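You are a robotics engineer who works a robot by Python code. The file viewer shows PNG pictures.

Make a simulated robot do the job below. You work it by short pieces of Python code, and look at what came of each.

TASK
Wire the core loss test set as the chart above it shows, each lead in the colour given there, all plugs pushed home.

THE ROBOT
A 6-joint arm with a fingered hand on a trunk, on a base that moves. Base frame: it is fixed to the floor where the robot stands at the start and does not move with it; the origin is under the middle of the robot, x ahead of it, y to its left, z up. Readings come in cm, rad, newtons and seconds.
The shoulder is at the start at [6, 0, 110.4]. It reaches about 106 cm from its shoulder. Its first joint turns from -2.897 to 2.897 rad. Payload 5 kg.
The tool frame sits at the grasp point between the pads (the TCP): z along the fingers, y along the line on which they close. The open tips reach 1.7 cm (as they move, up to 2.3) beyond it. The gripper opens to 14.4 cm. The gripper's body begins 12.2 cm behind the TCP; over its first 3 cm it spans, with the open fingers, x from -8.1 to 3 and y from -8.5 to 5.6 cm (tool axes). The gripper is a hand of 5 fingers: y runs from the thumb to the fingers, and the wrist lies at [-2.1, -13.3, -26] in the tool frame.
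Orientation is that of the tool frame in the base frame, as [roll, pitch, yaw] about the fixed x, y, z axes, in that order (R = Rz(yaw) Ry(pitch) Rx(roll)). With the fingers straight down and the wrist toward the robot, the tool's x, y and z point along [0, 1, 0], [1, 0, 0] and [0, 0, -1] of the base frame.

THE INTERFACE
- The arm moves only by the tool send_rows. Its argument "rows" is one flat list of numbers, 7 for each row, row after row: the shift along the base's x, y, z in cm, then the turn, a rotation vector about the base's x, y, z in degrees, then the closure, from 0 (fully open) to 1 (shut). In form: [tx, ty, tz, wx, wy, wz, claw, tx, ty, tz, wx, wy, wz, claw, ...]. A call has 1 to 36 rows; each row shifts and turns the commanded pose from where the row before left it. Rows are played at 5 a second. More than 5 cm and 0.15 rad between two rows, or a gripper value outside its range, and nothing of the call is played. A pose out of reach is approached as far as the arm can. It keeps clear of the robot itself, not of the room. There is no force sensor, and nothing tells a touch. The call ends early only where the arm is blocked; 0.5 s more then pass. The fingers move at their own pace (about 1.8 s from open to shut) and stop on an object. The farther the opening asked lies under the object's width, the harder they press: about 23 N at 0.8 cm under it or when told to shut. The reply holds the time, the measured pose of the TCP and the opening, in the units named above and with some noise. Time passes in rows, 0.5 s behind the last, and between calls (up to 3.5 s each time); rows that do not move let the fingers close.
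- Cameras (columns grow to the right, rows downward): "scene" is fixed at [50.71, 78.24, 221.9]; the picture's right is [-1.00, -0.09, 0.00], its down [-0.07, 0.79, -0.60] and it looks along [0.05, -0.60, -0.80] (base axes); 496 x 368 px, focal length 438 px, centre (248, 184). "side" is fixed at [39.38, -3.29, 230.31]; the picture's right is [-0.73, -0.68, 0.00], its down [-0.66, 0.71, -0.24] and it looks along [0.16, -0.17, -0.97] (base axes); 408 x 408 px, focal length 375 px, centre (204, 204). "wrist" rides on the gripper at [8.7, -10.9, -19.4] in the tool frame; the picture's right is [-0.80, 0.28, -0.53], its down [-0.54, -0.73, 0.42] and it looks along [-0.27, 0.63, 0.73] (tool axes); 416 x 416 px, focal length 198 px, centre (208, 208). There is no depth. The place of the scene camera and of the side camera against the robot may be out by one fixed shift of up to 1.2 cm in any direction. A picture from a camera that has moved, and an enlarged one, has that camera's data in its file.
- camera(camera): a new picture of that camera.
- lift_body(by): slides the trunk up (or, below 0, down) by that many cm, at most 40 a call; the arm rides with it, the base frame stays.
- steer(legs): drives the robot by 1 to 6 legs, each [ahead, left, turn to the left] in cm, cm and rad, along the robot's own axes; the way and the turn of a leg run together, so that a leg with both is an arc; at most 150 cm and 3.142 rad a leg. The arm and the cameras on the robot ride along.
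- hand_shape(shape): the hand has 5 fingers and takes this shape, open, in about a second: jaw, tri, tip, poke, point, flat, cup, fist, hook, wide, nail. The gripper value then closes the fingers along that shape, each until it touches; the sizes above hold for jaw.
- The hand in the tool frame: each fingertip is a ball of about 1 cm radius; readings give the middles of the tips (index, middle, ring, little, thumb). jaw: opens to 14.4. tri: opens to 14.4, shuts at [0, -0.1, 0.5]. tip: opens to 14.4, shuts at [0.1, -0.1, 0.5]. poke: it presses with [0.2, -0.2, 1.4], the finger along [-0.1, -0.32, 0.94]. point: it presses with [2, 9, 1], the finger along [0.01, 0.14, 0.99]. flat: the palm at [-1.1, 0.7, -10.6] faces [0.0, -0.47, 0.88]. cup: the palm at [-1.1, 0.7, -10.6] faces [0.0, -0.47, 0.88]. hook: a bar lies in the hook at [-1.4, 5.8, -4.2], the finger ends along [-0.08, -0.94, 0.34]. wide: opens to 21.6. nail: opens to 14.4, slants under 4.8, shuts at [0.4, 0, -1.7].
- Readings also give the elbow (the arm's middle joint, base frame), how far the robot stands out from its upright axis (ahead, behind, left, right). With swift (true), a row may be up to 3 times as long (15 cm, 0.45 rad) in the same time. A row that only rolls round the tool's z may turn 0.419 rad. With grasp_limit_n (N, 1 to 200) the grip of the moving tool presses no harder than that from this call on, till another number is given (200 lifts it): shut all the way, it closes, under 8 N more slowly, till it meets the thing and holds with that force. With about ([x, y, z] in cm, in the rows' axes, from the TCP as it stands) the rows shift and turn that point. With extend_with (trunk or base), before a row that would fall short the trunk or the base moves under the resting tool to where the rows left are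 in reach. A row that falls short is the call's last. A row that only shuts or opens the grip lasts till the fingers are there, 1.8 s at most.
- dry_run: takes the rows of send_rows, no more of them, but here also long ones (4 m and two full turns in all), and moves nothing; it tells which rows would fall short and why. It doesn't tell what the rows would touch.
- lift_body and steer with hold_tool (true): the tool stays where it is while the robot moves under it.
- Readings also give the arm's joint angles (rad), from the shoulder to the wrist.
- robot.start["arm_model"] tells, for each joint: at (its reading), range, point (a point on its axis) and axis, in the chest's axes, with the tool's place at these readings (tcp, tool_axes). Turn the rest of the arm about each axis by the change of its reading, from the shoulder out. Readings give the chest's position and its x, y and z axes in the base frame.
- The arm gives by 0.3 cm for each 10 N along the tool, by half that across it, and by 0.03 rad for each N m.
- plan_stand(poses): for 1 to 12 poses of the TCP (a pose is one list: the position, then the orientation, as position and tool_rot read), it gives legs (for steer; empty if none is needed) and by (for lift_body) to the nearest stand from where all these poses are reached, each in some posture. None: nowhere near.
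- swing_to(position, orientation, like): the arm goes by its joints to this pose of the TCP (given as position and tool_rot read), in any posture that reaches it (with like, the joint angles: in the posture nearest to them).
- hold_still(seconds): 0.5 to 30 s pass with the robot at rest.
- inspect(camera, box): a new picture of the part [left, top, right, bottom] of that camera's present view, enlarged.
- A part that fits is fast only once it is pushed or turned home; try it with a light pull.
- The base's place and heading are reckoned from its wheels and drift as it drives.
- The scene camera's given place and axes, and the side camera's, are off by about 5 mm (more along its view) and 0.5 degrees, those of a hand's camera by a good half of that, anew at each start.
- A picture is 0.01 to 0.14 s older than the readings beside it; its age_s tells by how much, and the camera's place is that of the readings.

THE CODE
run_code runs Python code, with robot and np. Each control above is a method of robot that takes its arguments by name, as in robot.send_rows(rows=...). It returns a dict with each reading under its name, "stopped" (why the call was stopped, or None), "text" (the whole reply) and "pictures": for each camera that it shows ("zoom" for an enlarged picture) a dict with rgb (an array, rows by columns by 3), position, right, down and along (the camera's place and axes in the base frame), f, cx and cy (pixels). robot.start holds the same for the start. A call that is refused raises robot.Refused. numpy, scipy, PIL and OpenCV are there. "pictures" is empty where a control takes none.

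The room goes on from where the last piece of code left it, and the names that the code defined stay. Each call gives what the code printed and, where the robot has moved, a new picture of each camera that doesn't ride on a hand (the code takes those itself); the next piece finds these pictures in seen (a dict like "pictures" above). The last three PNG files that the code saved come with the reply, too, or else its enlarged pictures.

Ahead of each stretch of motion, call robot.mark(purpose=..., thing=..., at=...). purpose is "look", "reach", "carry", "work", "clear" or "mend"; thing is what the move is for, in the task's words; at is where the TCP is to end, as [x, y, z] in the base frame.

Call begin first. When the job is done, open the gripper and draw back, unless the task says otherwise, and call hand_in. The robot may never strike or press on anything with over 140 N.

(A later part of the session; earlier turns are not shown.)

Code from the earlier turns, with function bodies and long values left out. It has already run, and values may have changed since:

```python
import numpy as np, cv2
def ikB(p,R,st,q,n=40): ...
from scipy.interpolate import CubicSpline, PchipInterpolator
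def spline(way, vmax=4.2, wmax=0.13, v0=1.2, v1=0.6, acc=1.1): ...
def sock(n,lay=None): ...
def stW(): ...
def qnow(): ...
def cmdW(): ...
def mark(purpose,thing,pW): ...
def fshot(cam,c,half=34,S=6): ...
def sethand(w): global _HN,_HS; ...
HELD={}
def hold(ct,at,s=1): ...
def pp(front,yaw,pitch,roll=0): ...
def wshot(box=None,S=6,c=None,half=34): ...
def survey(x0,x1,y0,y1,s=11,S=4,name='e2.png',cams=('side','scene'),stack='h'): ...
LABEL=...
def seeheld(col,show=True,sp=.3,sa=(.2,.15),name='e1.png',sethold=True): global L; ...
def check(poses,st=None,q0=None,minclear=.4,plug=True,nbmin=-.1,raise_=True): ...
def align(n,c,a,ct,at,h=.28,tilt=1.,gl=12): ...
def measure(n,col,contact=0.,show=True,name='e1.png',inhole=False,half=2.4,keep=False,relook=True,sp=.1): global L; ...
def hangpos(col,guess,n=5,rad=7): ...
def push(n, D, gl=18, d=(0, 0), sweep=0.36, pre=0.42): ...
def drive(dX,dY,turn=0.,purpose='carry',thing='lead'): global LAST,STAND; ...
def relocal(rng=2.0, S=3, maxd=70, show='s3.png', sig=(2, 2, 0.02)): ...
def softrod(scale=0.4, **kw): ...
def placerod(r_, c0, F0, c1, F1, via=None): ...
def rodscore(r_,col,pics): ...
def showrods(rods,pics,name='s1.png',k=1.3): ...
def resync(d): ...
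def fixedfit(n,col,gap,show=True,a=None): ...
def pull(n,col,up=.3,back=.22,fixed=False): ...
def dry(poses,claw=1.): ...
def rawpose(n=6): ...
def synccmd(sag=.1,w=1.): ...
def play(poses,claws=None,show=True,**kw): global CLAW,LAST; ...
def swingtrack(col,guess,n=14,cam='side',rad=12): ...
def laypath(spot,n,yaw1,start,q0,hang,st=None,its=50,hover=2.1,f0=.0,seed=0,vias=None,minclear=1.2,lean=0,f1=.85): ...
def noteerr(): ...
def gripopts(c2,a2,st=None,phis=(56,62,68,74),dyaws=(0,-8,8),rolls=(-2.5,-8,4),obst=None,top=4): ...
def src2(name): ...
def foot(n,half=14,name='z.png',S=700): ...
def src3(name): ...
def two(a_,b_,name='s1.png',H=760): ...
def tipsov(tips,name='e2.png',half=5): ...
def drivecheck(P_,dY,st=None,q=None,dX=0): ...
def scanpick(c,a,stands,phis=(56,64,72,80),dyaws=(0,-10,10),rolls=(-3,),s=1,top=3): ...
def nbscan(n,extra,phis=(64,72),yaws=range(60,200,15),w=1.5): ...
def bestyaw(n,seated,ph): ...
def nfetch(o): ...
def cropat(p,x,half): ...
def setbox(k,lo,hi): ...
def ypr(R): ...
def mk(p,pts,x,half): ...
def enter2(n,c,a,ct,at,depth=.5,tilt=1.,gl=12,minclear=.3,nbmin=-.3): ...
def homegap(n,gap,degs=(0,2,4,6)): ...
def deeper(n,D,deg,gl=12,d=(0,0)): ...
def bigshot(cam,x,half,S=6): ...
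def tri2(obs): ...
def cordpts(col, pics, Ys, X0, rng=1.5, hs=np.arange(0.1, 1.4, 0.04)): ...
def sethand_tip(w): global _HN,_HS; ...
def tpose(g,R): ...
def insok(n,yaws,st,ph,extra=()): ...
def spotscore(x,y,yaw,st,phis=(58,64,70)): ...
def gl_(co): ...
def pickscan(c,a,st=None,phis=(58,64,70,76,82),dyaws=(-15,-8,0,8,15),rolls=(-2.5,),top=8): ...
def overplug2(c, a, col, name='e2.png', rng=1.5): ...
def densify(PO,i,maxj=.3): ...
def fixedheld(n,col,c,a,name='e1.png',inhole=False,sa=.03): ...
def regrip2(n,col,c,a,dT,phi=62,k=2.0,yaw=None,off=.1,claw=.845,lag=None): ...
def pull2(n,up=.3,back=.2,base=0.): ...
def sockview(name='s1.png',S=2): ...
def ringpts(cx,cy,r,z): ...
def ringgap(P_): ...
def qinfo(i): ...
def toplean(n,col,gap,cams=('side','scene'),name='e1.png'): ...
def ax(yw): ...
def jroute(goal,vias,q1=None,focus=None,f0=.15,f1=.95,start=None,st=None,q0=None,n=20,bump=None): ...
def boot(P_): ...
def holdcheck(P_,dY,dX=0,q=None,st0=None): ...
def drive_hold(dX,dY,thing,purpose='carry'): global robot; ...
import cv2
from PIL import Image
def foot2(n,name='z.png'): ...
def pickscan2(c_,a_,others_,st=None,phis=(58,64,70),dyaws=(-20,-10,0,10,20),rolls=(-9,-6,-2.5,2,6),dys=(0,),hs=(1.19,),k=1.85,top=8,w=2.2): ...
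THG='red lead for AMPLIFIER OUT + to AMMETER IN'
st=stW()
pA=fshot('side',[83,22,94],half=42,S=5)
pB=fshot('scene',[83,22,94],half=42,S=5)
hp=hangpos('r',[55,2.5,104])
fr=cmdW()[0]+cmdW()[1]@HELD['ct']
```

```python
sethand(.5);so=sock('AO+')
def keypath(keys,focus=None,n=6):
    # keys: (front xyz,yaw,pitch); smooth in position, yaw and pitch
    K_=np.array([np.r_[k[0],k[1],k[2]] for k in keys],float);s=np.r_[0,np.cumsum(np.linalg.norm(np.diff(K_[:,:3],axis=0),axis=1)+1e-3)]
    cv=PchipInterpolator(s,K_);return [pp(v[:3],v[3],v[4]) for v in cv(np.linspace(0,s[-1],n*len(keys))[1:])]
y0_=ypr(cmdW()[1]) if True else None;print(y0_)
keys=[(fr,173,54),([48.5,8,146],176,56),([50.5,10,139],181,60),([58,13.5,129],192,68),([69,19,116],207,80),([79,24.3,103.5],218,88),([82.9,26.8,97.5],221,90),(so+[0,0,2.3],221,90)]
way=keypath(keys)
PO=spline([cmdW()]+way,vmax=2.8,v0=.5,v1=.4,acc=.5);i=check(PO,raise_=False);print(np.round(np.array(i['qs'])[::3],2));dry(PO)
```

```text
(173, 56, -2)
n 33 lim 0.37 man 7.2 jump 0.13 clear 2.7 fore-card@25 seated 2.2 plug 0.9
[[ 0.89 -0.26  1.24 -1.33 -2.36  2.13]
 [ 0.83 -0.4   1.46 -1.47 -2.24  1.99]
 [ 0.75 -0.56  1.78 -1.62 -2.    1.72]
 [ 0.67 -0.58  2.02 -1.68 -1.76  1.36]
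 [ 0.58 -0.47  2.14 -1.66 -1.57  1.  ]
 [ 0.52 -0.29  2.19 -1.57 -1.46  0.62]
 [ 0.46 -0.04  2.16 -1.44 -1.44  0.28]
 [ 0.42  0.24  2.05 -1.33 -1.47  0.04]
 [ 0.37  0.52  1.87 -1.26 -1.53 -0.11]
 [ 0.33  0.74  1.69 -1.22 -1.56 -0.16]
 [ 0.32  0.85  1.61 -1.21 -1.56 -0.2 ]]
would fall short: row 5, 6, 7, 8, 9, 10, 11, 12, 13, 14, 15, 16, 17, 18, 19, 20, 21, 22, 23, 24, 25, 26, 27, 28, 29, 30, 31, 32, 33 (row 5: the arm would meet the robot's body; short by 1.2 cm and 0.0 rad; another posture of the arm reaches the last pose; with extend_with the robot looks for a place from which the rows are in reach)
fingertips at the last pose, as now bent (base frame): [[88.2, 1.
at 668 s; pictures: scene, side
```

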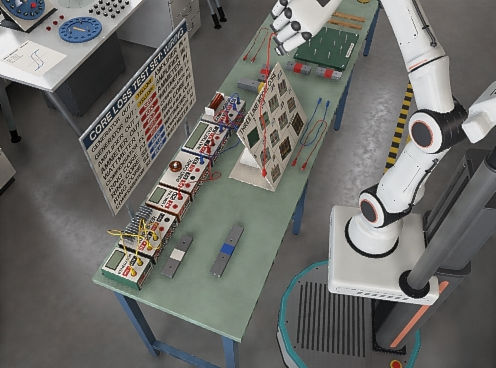

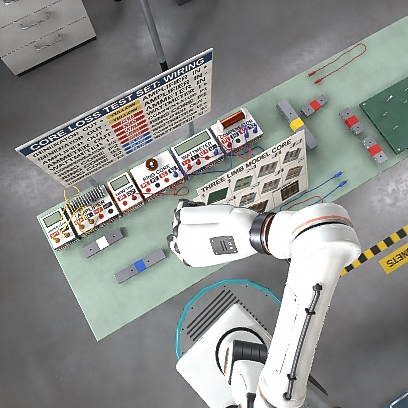

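```python
st=stW();q0=qnow()
for xyz in [(50,9.5,141),(53,11,141),(58,13.5,129),(69,19,116)]:
    print(xyz)
    for yw in (170,185,200,215):
        row=[]
        for pt in (20,35,50,65):
            q,ok=ikB(*pp(xyz,yw,pt),st,np.array([.8,-.3,1.6,-1.5,-2.1,1.8]),80)
            row.append('%d: q2 %.2f q5 %.2f q6 %.1f'%(pt,q[1],q[4],q[5]) if ok else '%d: --'%pt)
        print('  ',yw,' | '.join(row))
```

```text
(50, 9.5, 141)
   170 20: q2 -0.18 q5 -2.34 q6 2.5 | 35: q2 -0.36 q5 -2.06 q6 2.1 | 50: q2 -0.54 q5 -1.82 q6 1.8 | 65: q2 -0.73 q5 -1.63 q6 1.5
   185 20: q2 -0.09 q5 -2.60 q6 2.5 | 35: q2 -0.26 q5 -2.30 q6 2.1 | 50: q2 -0.44 q5 -2.09 q6 1.7 | 65: q2 -0.60 q5 -1.97 q6 1.4
   200 20: -- | 35: q2 -0.17 q5 -2.57 q6 2.1 | 50: q2 -0.32 q5 -2.37 q6 1.7 | 65: q2 -0.45 q5 -2.28 q6 1.4
   215 20: -- | 35: -- | 50: q2 -0.21 q5 -2.72 q6 1.8 | 65: q2 -0.31 q5 -2.63 q6 1.5
(53, 11, 141)
   170 20: q2 -0.11 q5 -2.27 q6 2.5 | 35: q2 -0.29 q5 -1.98 q6 2.1 | 50: q2 -0.48 q5 -1.72 q6 1.8 | 65: q2 -0.67 q5 -1.48 q6 1.5
   185 20: q2 -0.02 q5 -2.53 q6 2.5 | 35: q2 -0.20 q5 -2.22 q6 2.1 | 50: q2 -0.38 q5 -1.98 q6 1.7 | 65: q2 -0.55 q5 -1.82 q6 1.4
   200 20: q2 0.06 q5 -2.94 q6 2.7 | 35: q2 -0.10 q5 -2.49 q6 2.1 | 50: q2 -0.26 q5 -2.26 q6 1.7 | 65: q2 -0.40 q5 -2.13 q6 1.4
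   215 20: -- | 35: q2 -0.01 q5 -2.90 q6 2.3 | 50: q2 -0.15 q5 -2.58 q6 1.8 | 65: q2 -0.26 q5 -2.47 q6 1.4
(58, 13.5, 129)
   170 20: q2 -0.06 q5 -1.84 q6 2.1 | 35: q2 -0.25 q5 -1.57 q6 1.8 | 50: q2 -0.43 q5 -1.31 q6 1.6 | 65: q2 -0.61 q5 -1.06 q6 1.3
   185 20: q2 0.04 q5 -2.05 q6 2.0 | 35: q2 -0.15 q5 -1.79 q6 1.7 | 50: q2 -0.33 q5 -1.57 q6 1.4 | 65: q2 -0.49 q5 -1.41 q6 1.1
   200 20: q2 0.12 q5 -2.27 q6 2.0 | 35: q2 -0.05 q5 -2.01 q6 1.6 | 50: q2 -0.21 q5 -1.83 q6 1.3 | 65: q2 -0.34 q5 -1.73 q6 1.0
   215 20: q2 0.19 q5 -2.51 q6 2.0 | 35: q2 0.04 q5 -2.25 q6 1.6 | 50: q2 -0.09 q5 -2.09 q6 1.3 | 65: q2 -0.19 q5 -2.02 q6 1.0
(69, 19, 116)
   170 20: q2 0.27 q5 -1.46 q6 1.9 | 35: q2 0.09 q5 -1.15 q6 1.6 | 50: q2 -0.08 q5 -0.85 q6 1.3 | 65: q2 -0.21 q5 -0.59 q6 0.7
   185 20: q2 0.37 q5 -1.69 q6 1.8 | 35: q2 0.18 q5 -1.39 q6 1.5 | 50: q2 0.01 q5 -1.13 q6 1.1 | 65: q2 -0.11 q5 -0.96 q6 0.6
   200 20: q2 0.46 q5 -1.92 q6 1.8 | 35: q2 0.27 q5 -1.63 q6 1.4 | 50: q2 0.12 q5 -1.41 q6 1.0 | 65: q2 0.01 q5 -1.29 q6 0.6
   215 20: q2 0.54 q5 -2.15 q6 1.7 | 35: q2 0.37 q5 -1.87 q6 1.3 | 50: q2 0.24 q5 -1.68 q6 1.0 | 65: q2 0.15 q5 -1.59 q6 0.6
at 668 s; pictures: none, as the robot has not moved
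```

```python
keys=[(fr,173,56),([48.8,5.5,149],184,41),([48.3,7,142],191,34),([51,8.8,137],195,38),([58.5,13,128.5],204,50),([69.5,19,116],213,68),([79.5,24.5,104],219,85),([83,26.8,97.8],221,90),(so+[0,0,2.3],221,90)]
way=keypath(keys)
PO=spline([cmdW()]+way,vmax=2.8,v0=.5,v1=.4,acc=.5,wmax=.11);i=check(PO,raise_=False);print(np.round(np.array(i['qs'])[::3],2));dry(PO)
```

```text
n 34 lim 0.23 man 5.8 jump 0.16 clear 3.7 fore-card@28 seated 2.2 plug 0.9
[[ 0.9  -0.25  1.22 -1.31 -2.38  2.14]
 [ 0.8  -0.22  1.26 -1.25 -2.56  2.28]
 [ 0.67 -0.21  1.43 -1.3  -2.63  2.27]
 [ 0.58 -0.24  1.64 -1.57 -2.32  1.87]
 [ 0.51 -0.2   1.77 -1.7  -2.02  1.46]
 [ 0.46 -0.11  1.87 -1.72 -1.78  1.09]
 [ 0.42  0.03  1.92 -1.67 -1.61  0.73]
 [ 0.39  0.22  1.91 -1.55 -1.51  0.38]
 [ 0.36  0.45  1.84 -1.38 -1.51  0.08]
 [ 0.33  0.69  1.71 -1.26 -1.55 -0.11]
 [ 0.32  0.83  1.62 -1.21 -1.56 -0.19]
 [ 0.31  0.88  1.6  -1.2  -1.55 -0.22]]
every row is in reach
fingertips at the last pose, as now bent (base frame): [[88.2, 1.5, 96.1], [83.2, -1.9, 100.0], [83.3, -2.3, 102.5], [83.1, -2.4, 104.4], [88.9, -1.0, 96.4]]
at 668 s; pictures: scene, side
```

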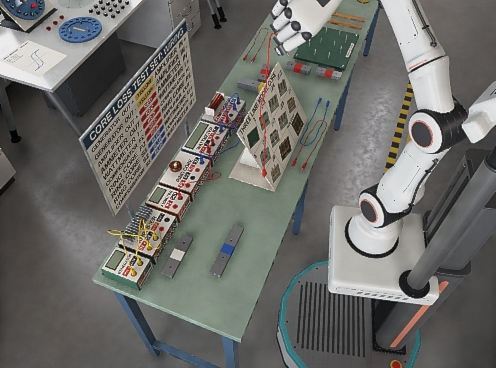

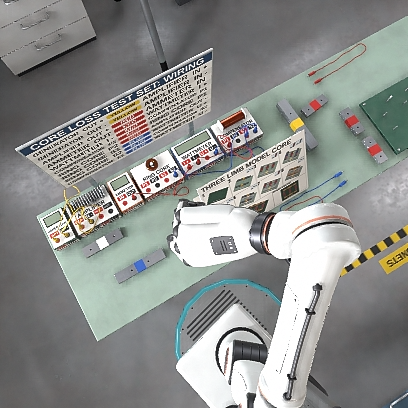

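```python
mark('carry',THG,PO[-1][0])
play(PO,1.0,grasp_limit_n=10)
survey(42,92,-10,40,s=13)
pA=fshot('side',[82,25,94],half=30,S=6);pB=fshot('scene',[82,25,94],half=30,S=6)
two(pA['rgb'],pB['rgb'])
```

```text
t 676.2 pinch [82.42 26.45 96.31] err [-0.24 -0.46  0.12] [-0.1   0.23 -0.53] w 0.3 tips [0.54, 1.02, -1.58] [0.35, -1.51, -1.87] q [ 0.32  0.86  1.62 -1.2  -1.55 -0.22] z 116.7
at 676 s; pictures: scene, side, e2.png, s1.png
```

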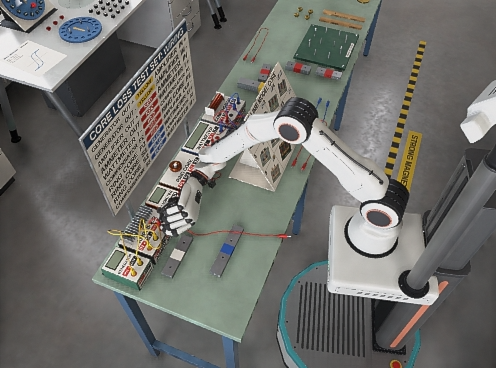

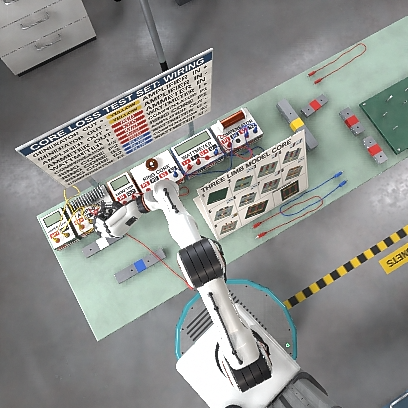

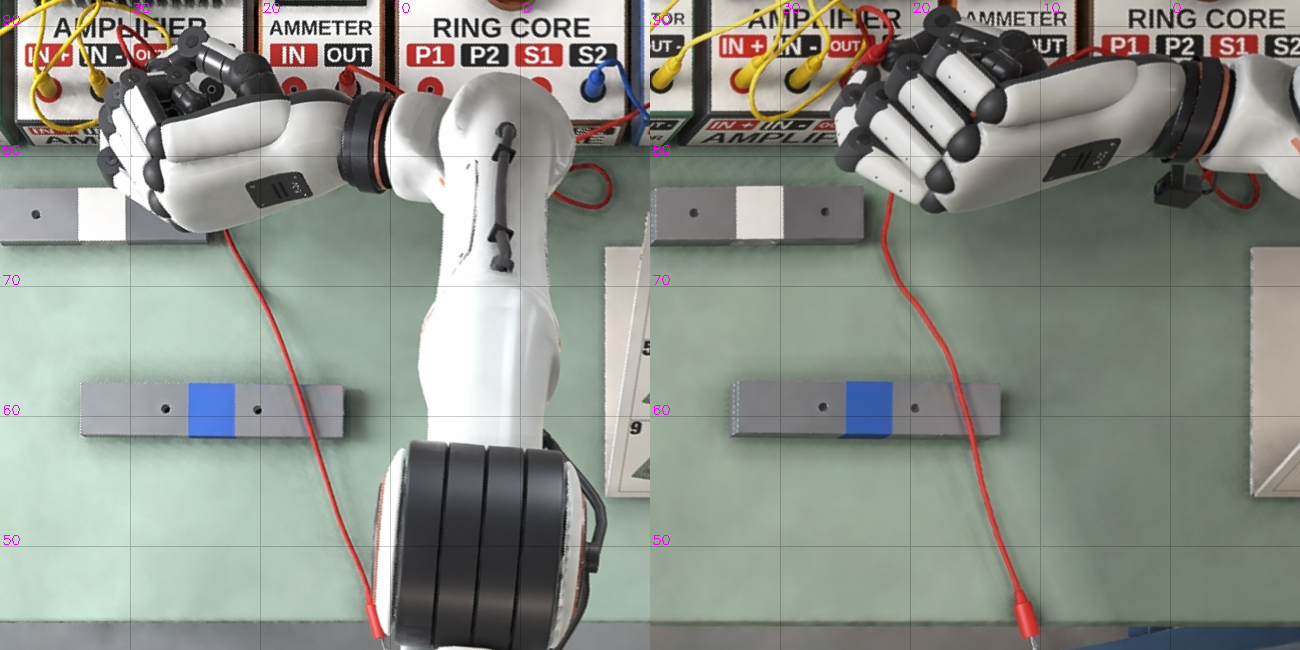

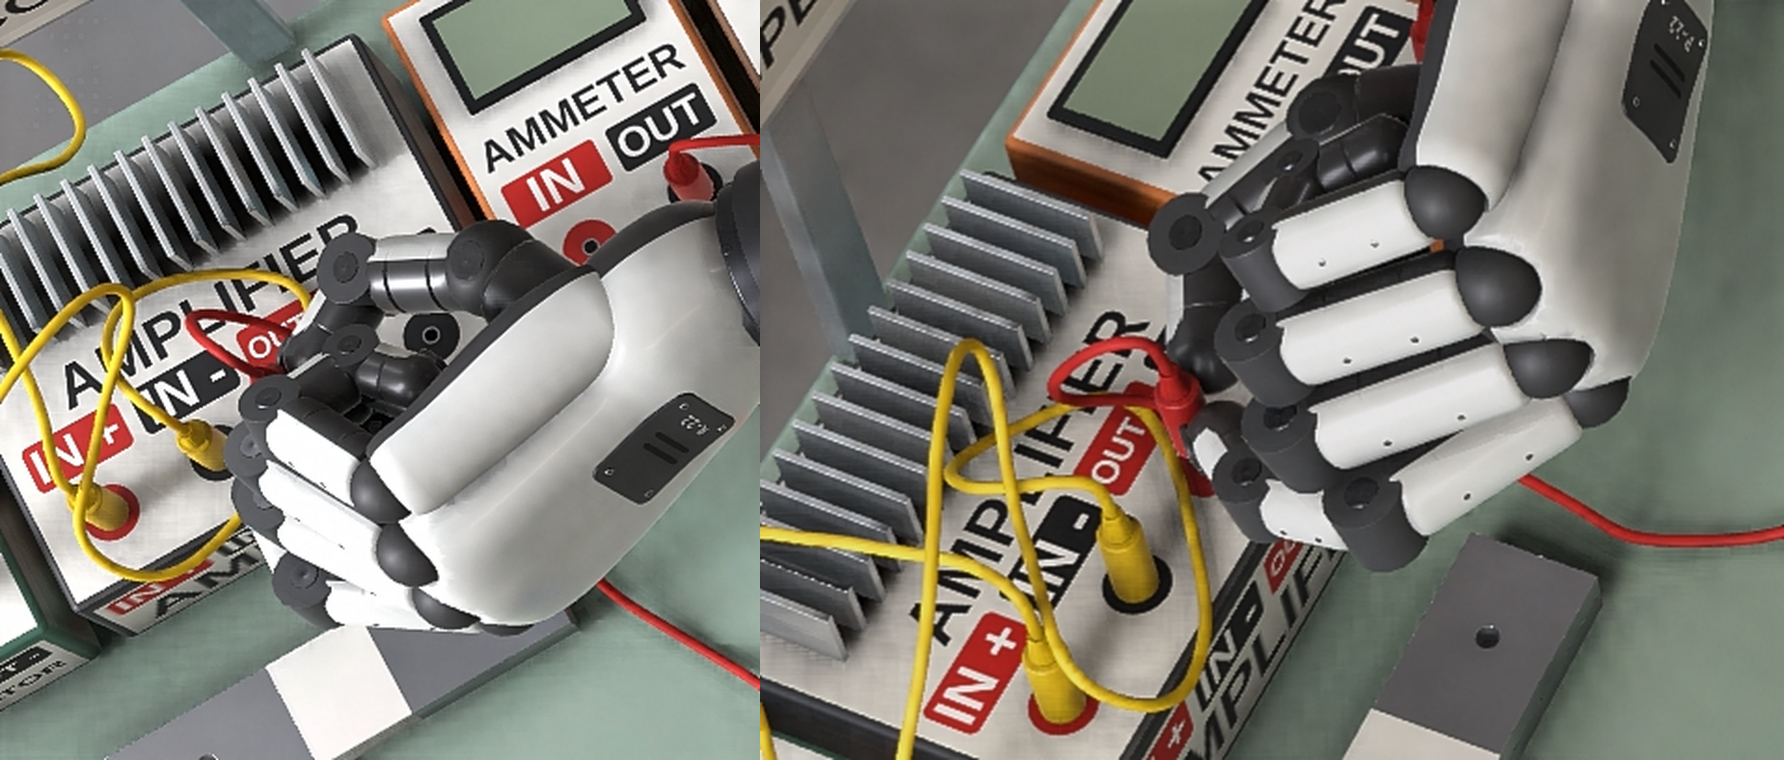

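```python
pB=wshot(c=so+[0,0,2],half=40,S=5)
Image.fromarray(cv2.resize(pB['rgb'],(900,900),interpolation=cv2.INTER_CUBIC)).save('z.png')
r_=measure('AO+','r')
```

```text
sockets 2 / 2 dvW [-0.27  0.28  0.22] [ 0.11 -0.08  0.35] med 0.4
n [53, 7, 32] inl 80 dw [ 0.06  0.3  -0.01] | in hand [ 1.83 -0.27 -0.5 ] phi 71.5 side 0.9 moved tip [ 0.02  0.06 -0.01] | tip-sock [-0.39  0.68  1.15] sd [0.02 0.04] gap 2.55 lean [ 0.88 -0.46]
at 676 s; pictures: z.png, e1.png
```

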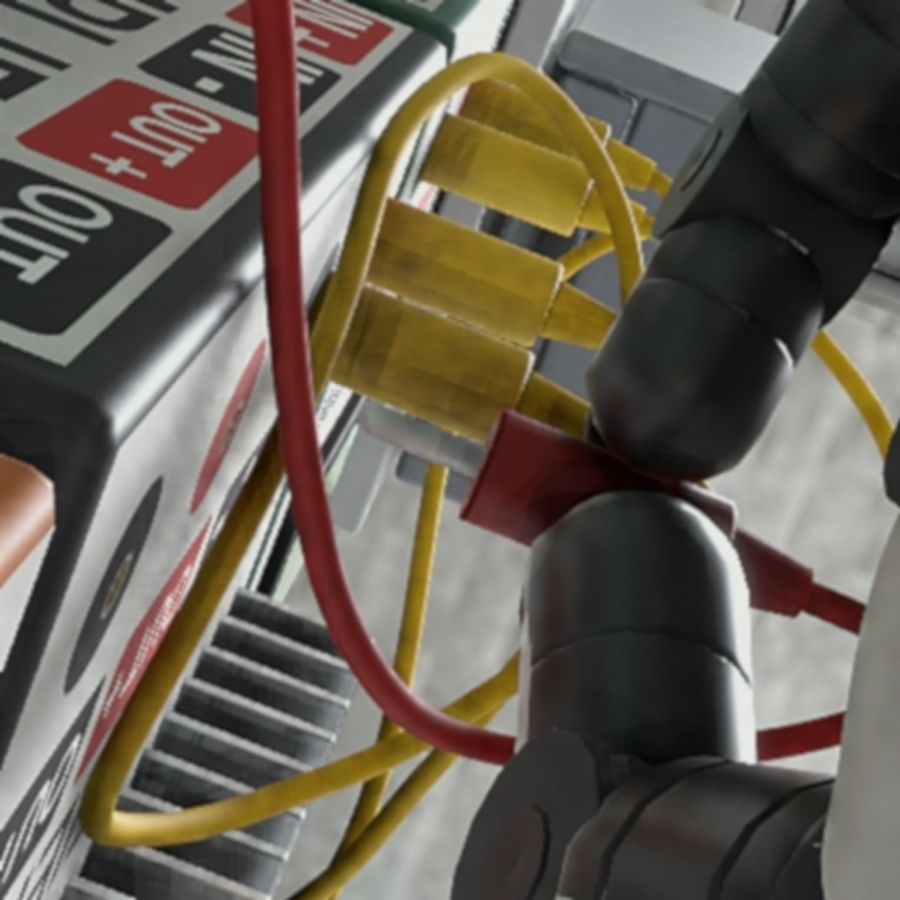

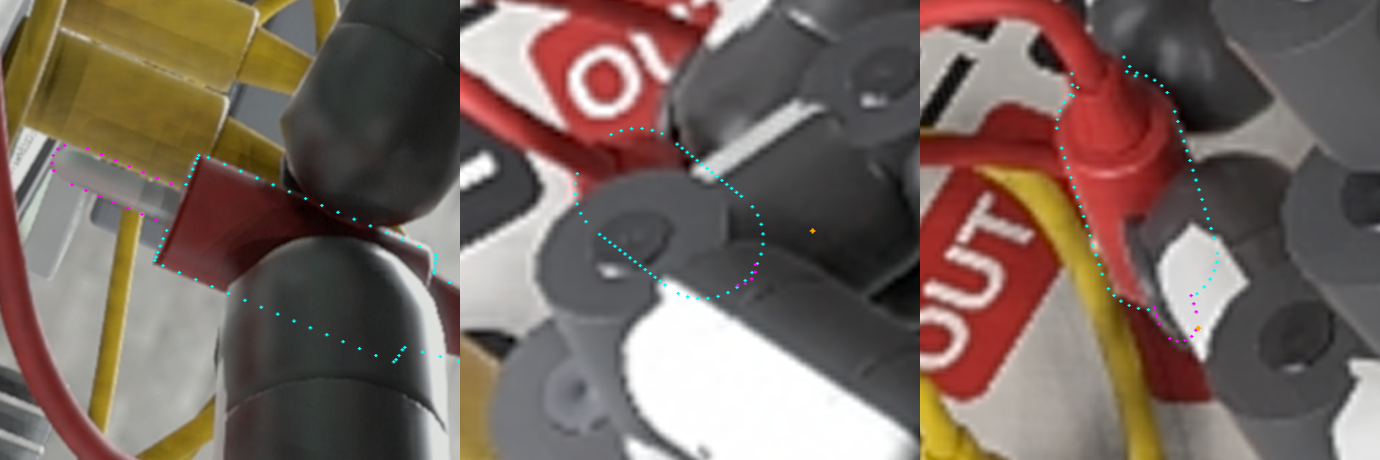

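```python
c,a,ct,at=r_
align('AO+',c,a,ct,at,h=.35)
r_=measure('AO+','r')
pB=wshot(c=so+[0,0,1],half=24,S=6)
Image.fromarray(cv2.resize(pB['rgb'],(900,900),interpolation=cv2.INTER_CUBIC)).save('z.png')
```

```text
n 3 lim 0.98 man 11.3 jump 0.01 clear 3.0 thumb-fins@2 seated 2.2 plug 9.0
t 677.3 pinch [82.78 25.96 95.63] err [-0.24 -0.3   0.25] [ 0.2   0.35 -0.61] w 0.3 tips [0.54, 1.02, -1.58] [0.34, -1.52, -1.79] q [ 0.33  0.89  1.6  -1.21 -1.55 -0.24] z 116.7
sockets 2 / 2 dvW [-0.34  0.32  0.14] [ 0.15 -0.09  0.28] med 0.8
n [47, 9, 27] inl 77 dw [0.13 0.26 0.02] | in hand [ 1.81 -0.22 -0.43] phi 72.1 side 1.4 moved tip [-0.02  0.06  0.05] | tip-sock [0.03 0.07 0.32] sd [0.02 0.04] gap 1.72 lean [ 0.83 -0.05]
at 677 s; pictures: scene, side, e1.png, z.png
```

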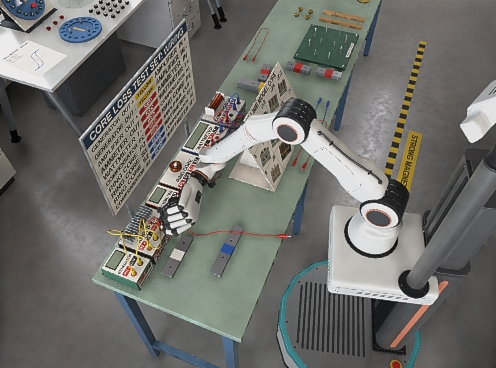

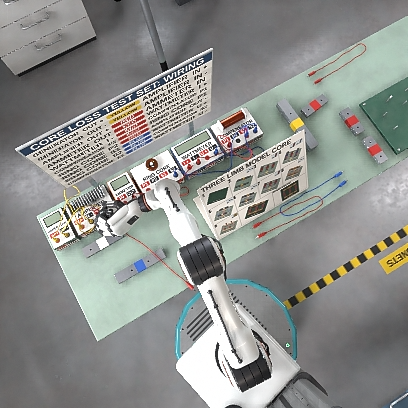

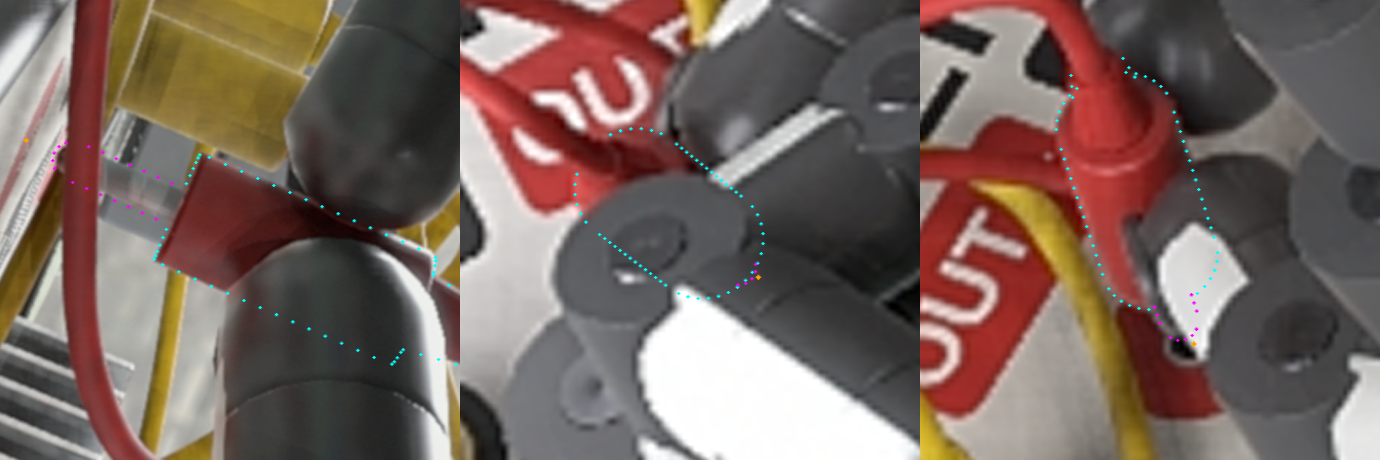

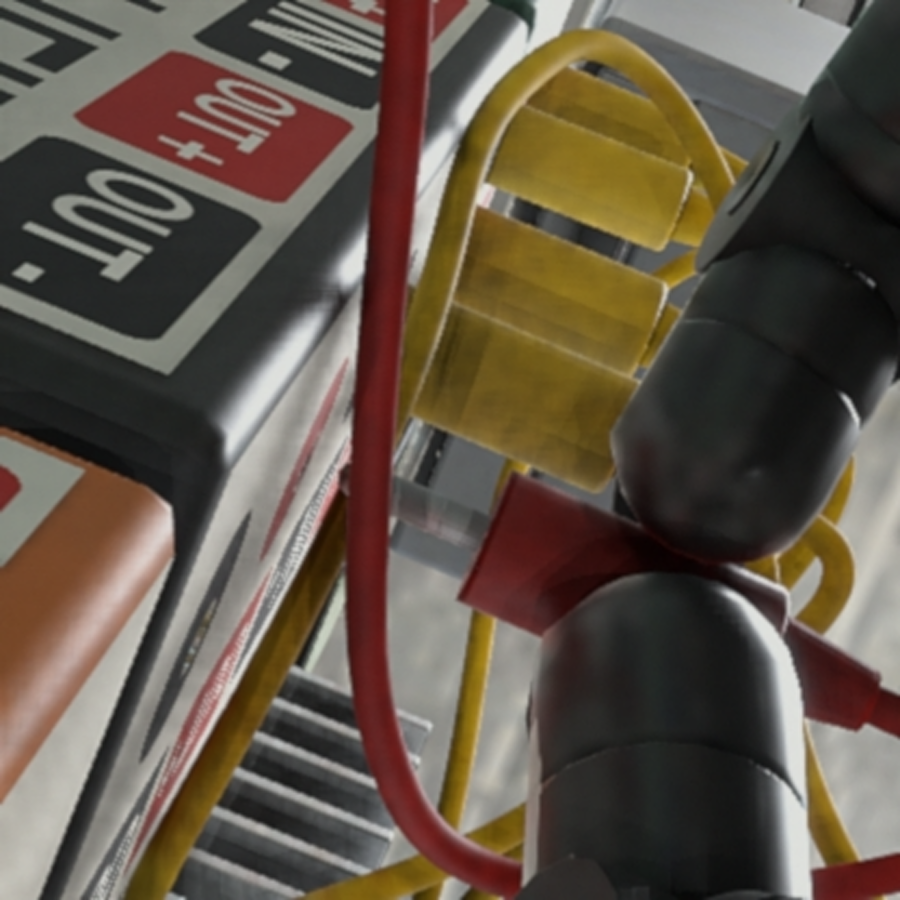

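```python
c,a,ct,at=r_
enter2('AO+',c,a,ct,at)
r_=measure('AO+','r',inhole=True)
homegap('AO+',r_[0][2]-so[2])
foot2('AO+')
```

```text
n 4 lim 0.97 man 11.3 jump 0.01 clear 2.9 thumb-fins@3 seated 2.2 plug 9.0
t 678.6 pinch [82.9  25.92 94.72] err [-0.03 -0.28  0.17] [ 0.16  0.15 -0.48] w 0.29 tips [0.54, 1.02, -1.58] [0.26, -1.54, -1.77] q [ 0.33  0.91  1.6  -1.2  -1.55 -0.28] z 116.7
no sockets seen
n [23, 14, 22] inl 59 dw [-0.47  0.18  0.11] | in hand [ 1.59 -0.01 -0.06] phi 71.5 side 1.6 moved tip [-0.23  0.22  0.38] | tip-sock [ 0.03  0.   -0.52] sd [0.02 0.03] gap 0.88 lean [-0.28 -0.32]
0 phi 72 nb 2.2 index env 2.9 cam-table lim 0.99
2 phi 70 nb 2.2 index env 2.9 thumb-fins lim 0.99
4 phi 68 nb 2.2 index env 2.9 thumb-fins lim 1.0
6 phi 66 nb 2.2 index env 2.9 thumb-fins lim 1.0
at 679 s; pictures: scene, side, e1.png, z.png
```

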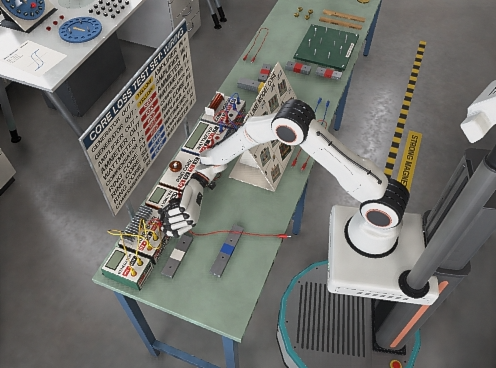

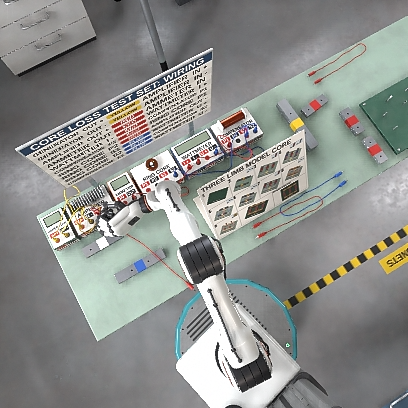

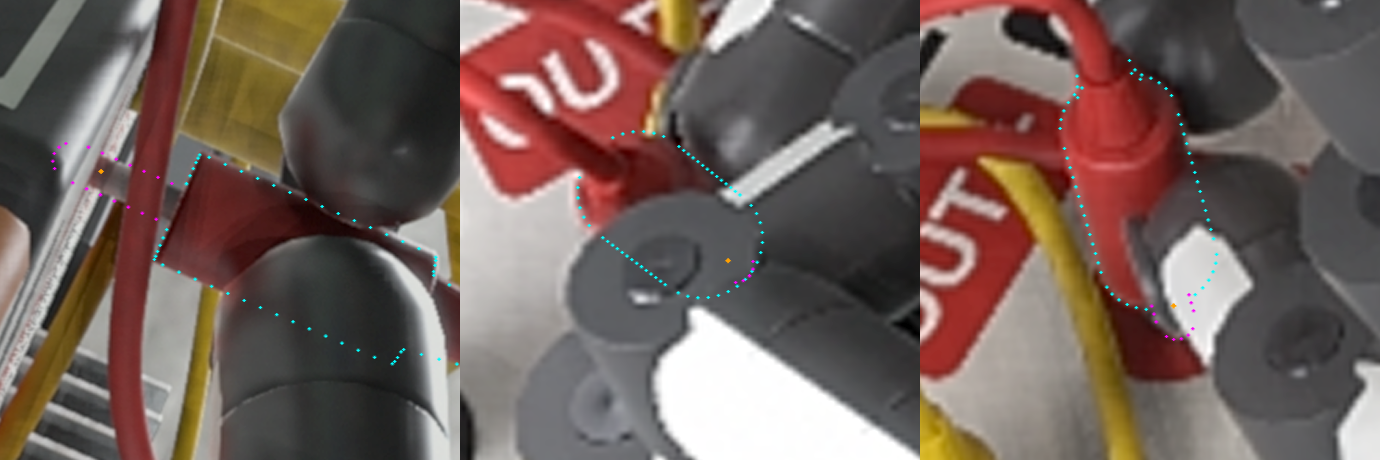

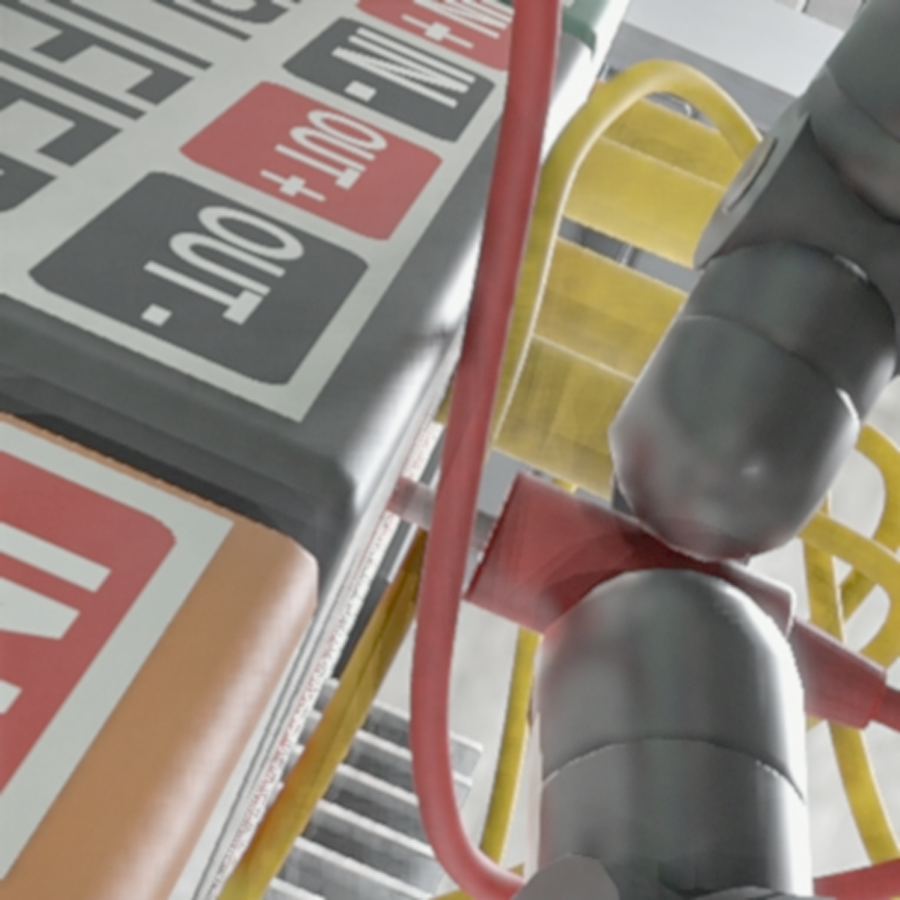

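```python
push('AO+',0.95,gl=17,sweep=.25)
foot2('AO+')
c,a=toplean('AO+','r',0.08)
```

```text
t 680.6 pinch [82.81 25.89 93.64] err [-0.29 -0.11  0.46] [ 0.18  0.25 -0.32] w 0.17 tips [0.67, 1.08, -1.53] [0.07, -1.41, -1.84] q [ 0.33  0.93  1.58 -1.2  -1.55 -0.28] z 116.81
AO+ n [15, 11] gap 0.10 lean [0.7  2.26]
at 681 s; pictures: scene, side, z.png, e1.png
```

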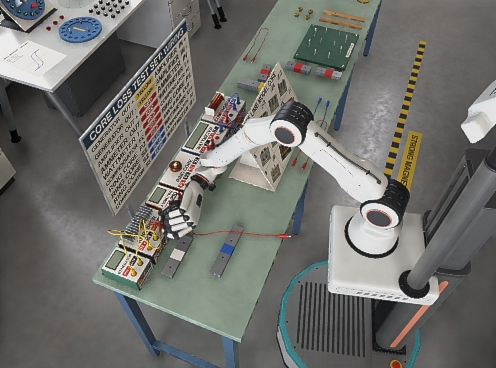

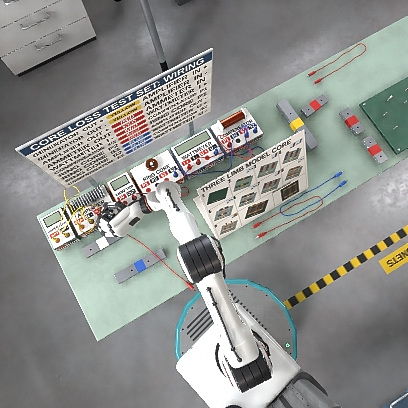

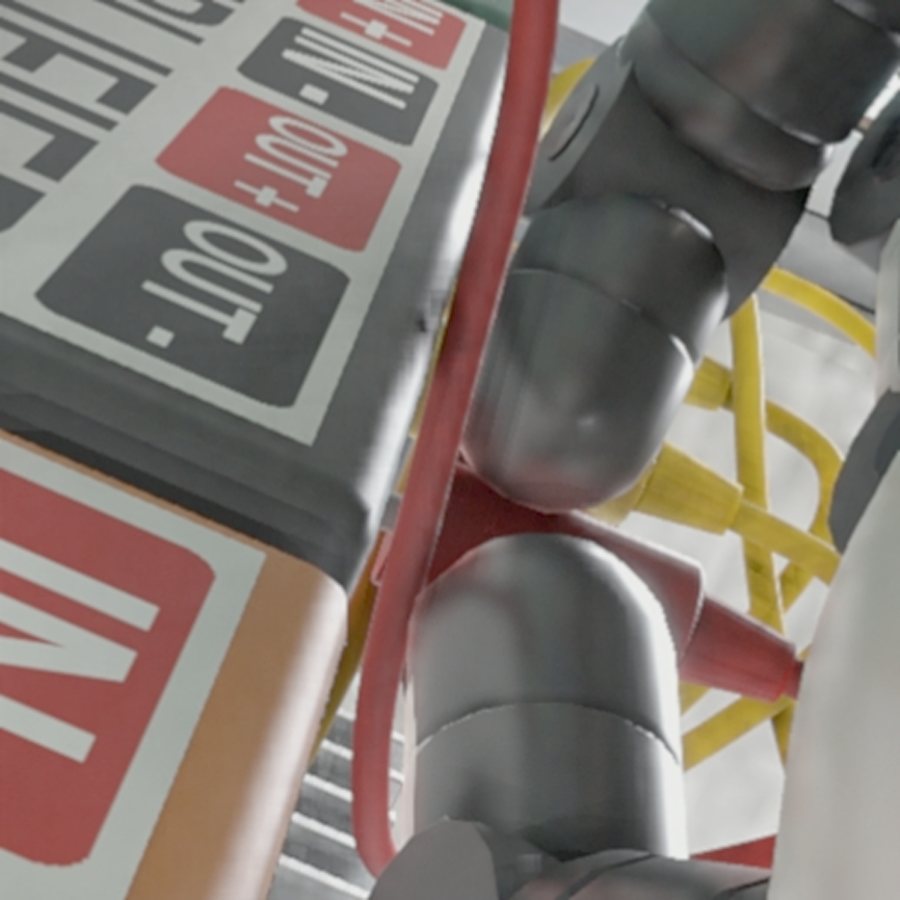

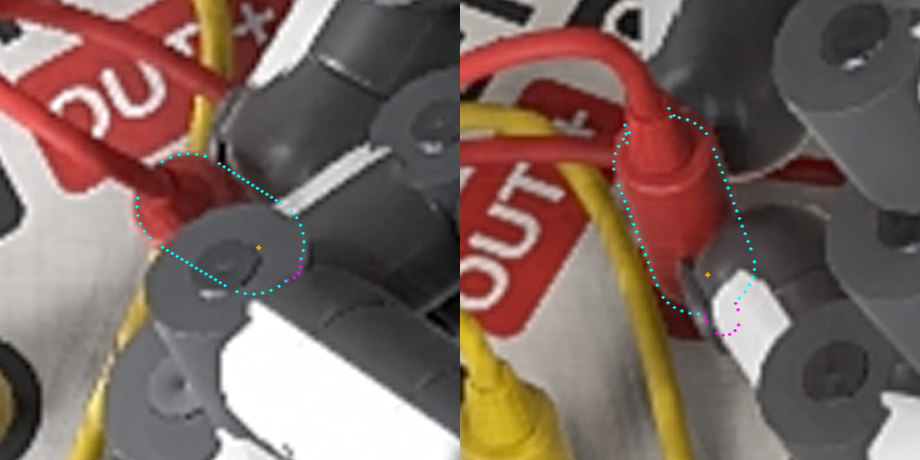

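```python
def myregrip(n,up=.55,unload=.3,dxy=(0,0),claw=.87):
    p0_,R0_=cmdW();mark('work','plug in '+LABEL[n],p0_)
    P1_=(p0_+[0,0,unload],R0_);P2_=(p0_+[dxy[0],dxy[1],unload+up],R0_)
    play([P1_,P1_,P1_,P1_,((P1_[0]+P2_[0])/2,R0_),P2_,P2_],[1,claw,claw,claw,claw,claw,claw],grasp_limit_n=10,show=False)
    play([P2_]*2,1.0,grasp_limit_n=10)
myregrip('AO+',up=.5,unload=.3,dxy=(-.1,.05))
foot2('AO+')
c,a=toplean('AO+','r',0.15)
```

```text
t 684.6 pinch [82.73 25.85 94.15] err [-0.27 -0.21  0.17] [ 0.12  0.19 -0.48] w 0.34 tips [0.45, 1.11, -1.47] [0.34, -1.57, -1.74] q [ 0.34  0.92  1.59 -1.2  -1.55 -0.28] z 116.78
AO+ n [13, 9] gap 0.16 lean [ 1.82 -1.96]
at 685 s; pictures: scene, side, z.png, e1.png
```

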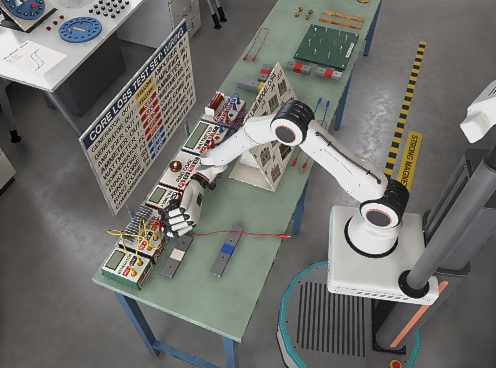

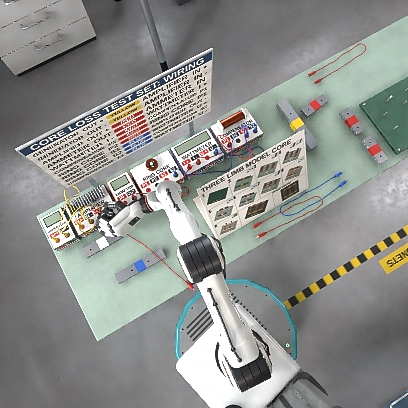

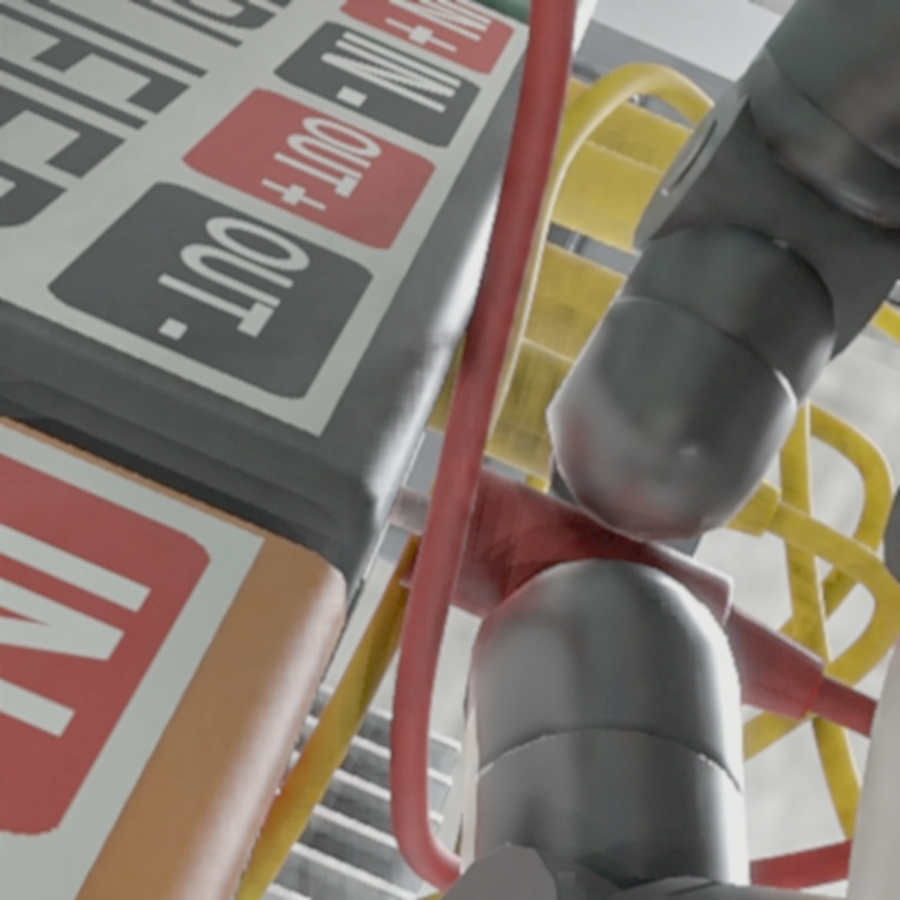

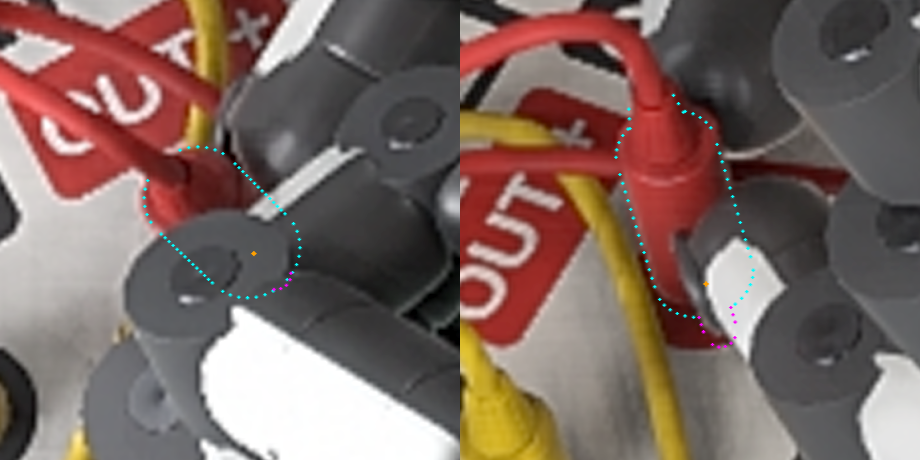

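```python
push('AO+',0.42,gl=19,sweep=.2)
foot2('AO+')
c,a=toplean('AO+','r',0.05)
```

```text
t 686.0 pinch [83.04 25.84 93.64] err [-0.09 -0.06  0.5 ] [ 0.2   0.11 -0.31] w 0.17 tips [0.45, 1.11, -1.47] [0.2, -1.4, -1.83] q [ 0.33  0.93  1.58 -1.2  -1.55 -0.29] z 116.77
AO+ n [16, 18] gap 0.04 lean [-0.38 -0.78]
at 686 s; pictures: scene, side, z.png, e1.png
```

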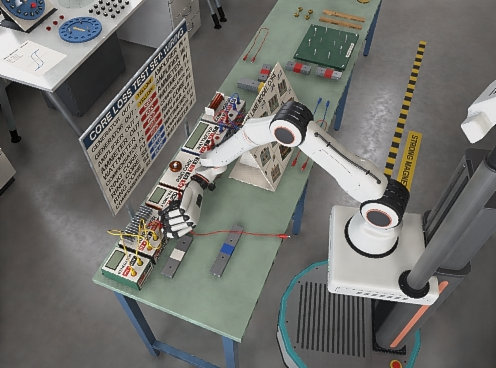

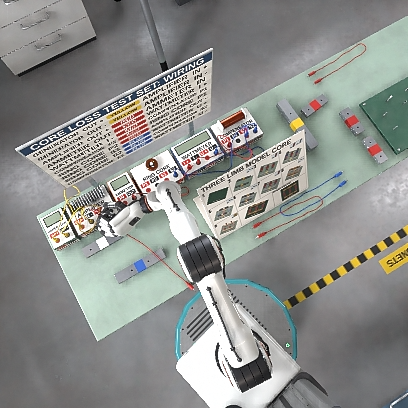

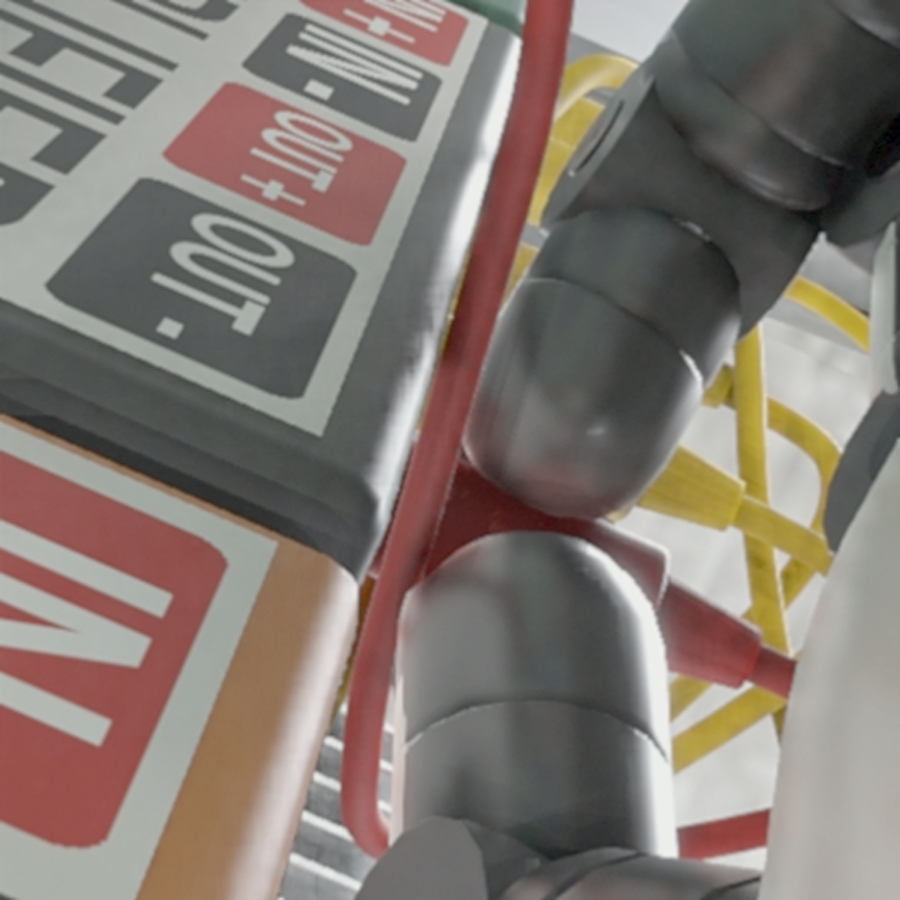

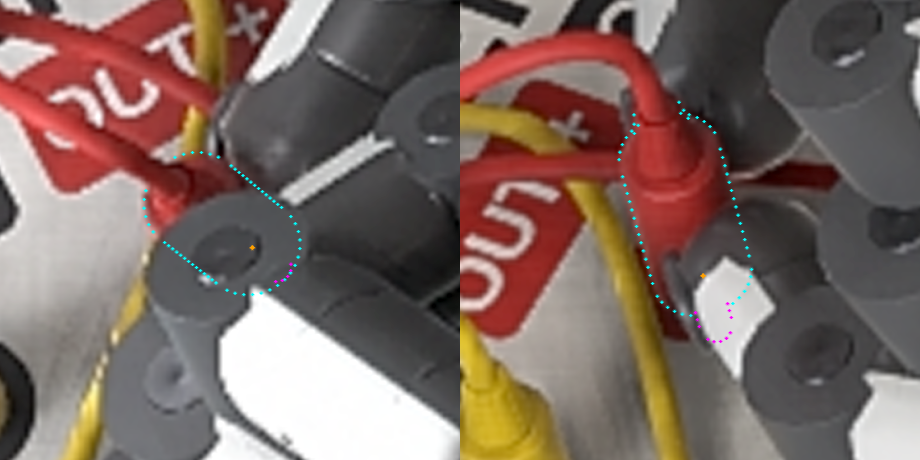

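```python
pull2('AO+',base=0.17)
foot2('AO+')
c,a=toplean('AO+','r',0.03)
```

```text
t 687.8 pinch [82.79 25.92 93.9 ] err [-0.21 -0.14  0.13] [ 0.2   0.11 -0.42] w 0.12 tips [0.45, 1.11, -1.47] [0.34, -1.45, -1.62] q [ 0.33  0.92  1.59 -1.2  -1.55 -0.29] z 116.78
AO+ n [16, 15] gap 0.02 lean [ 0.04 -1.39]
at 688 s; pictures: scene, side, z.png, e1.png
```

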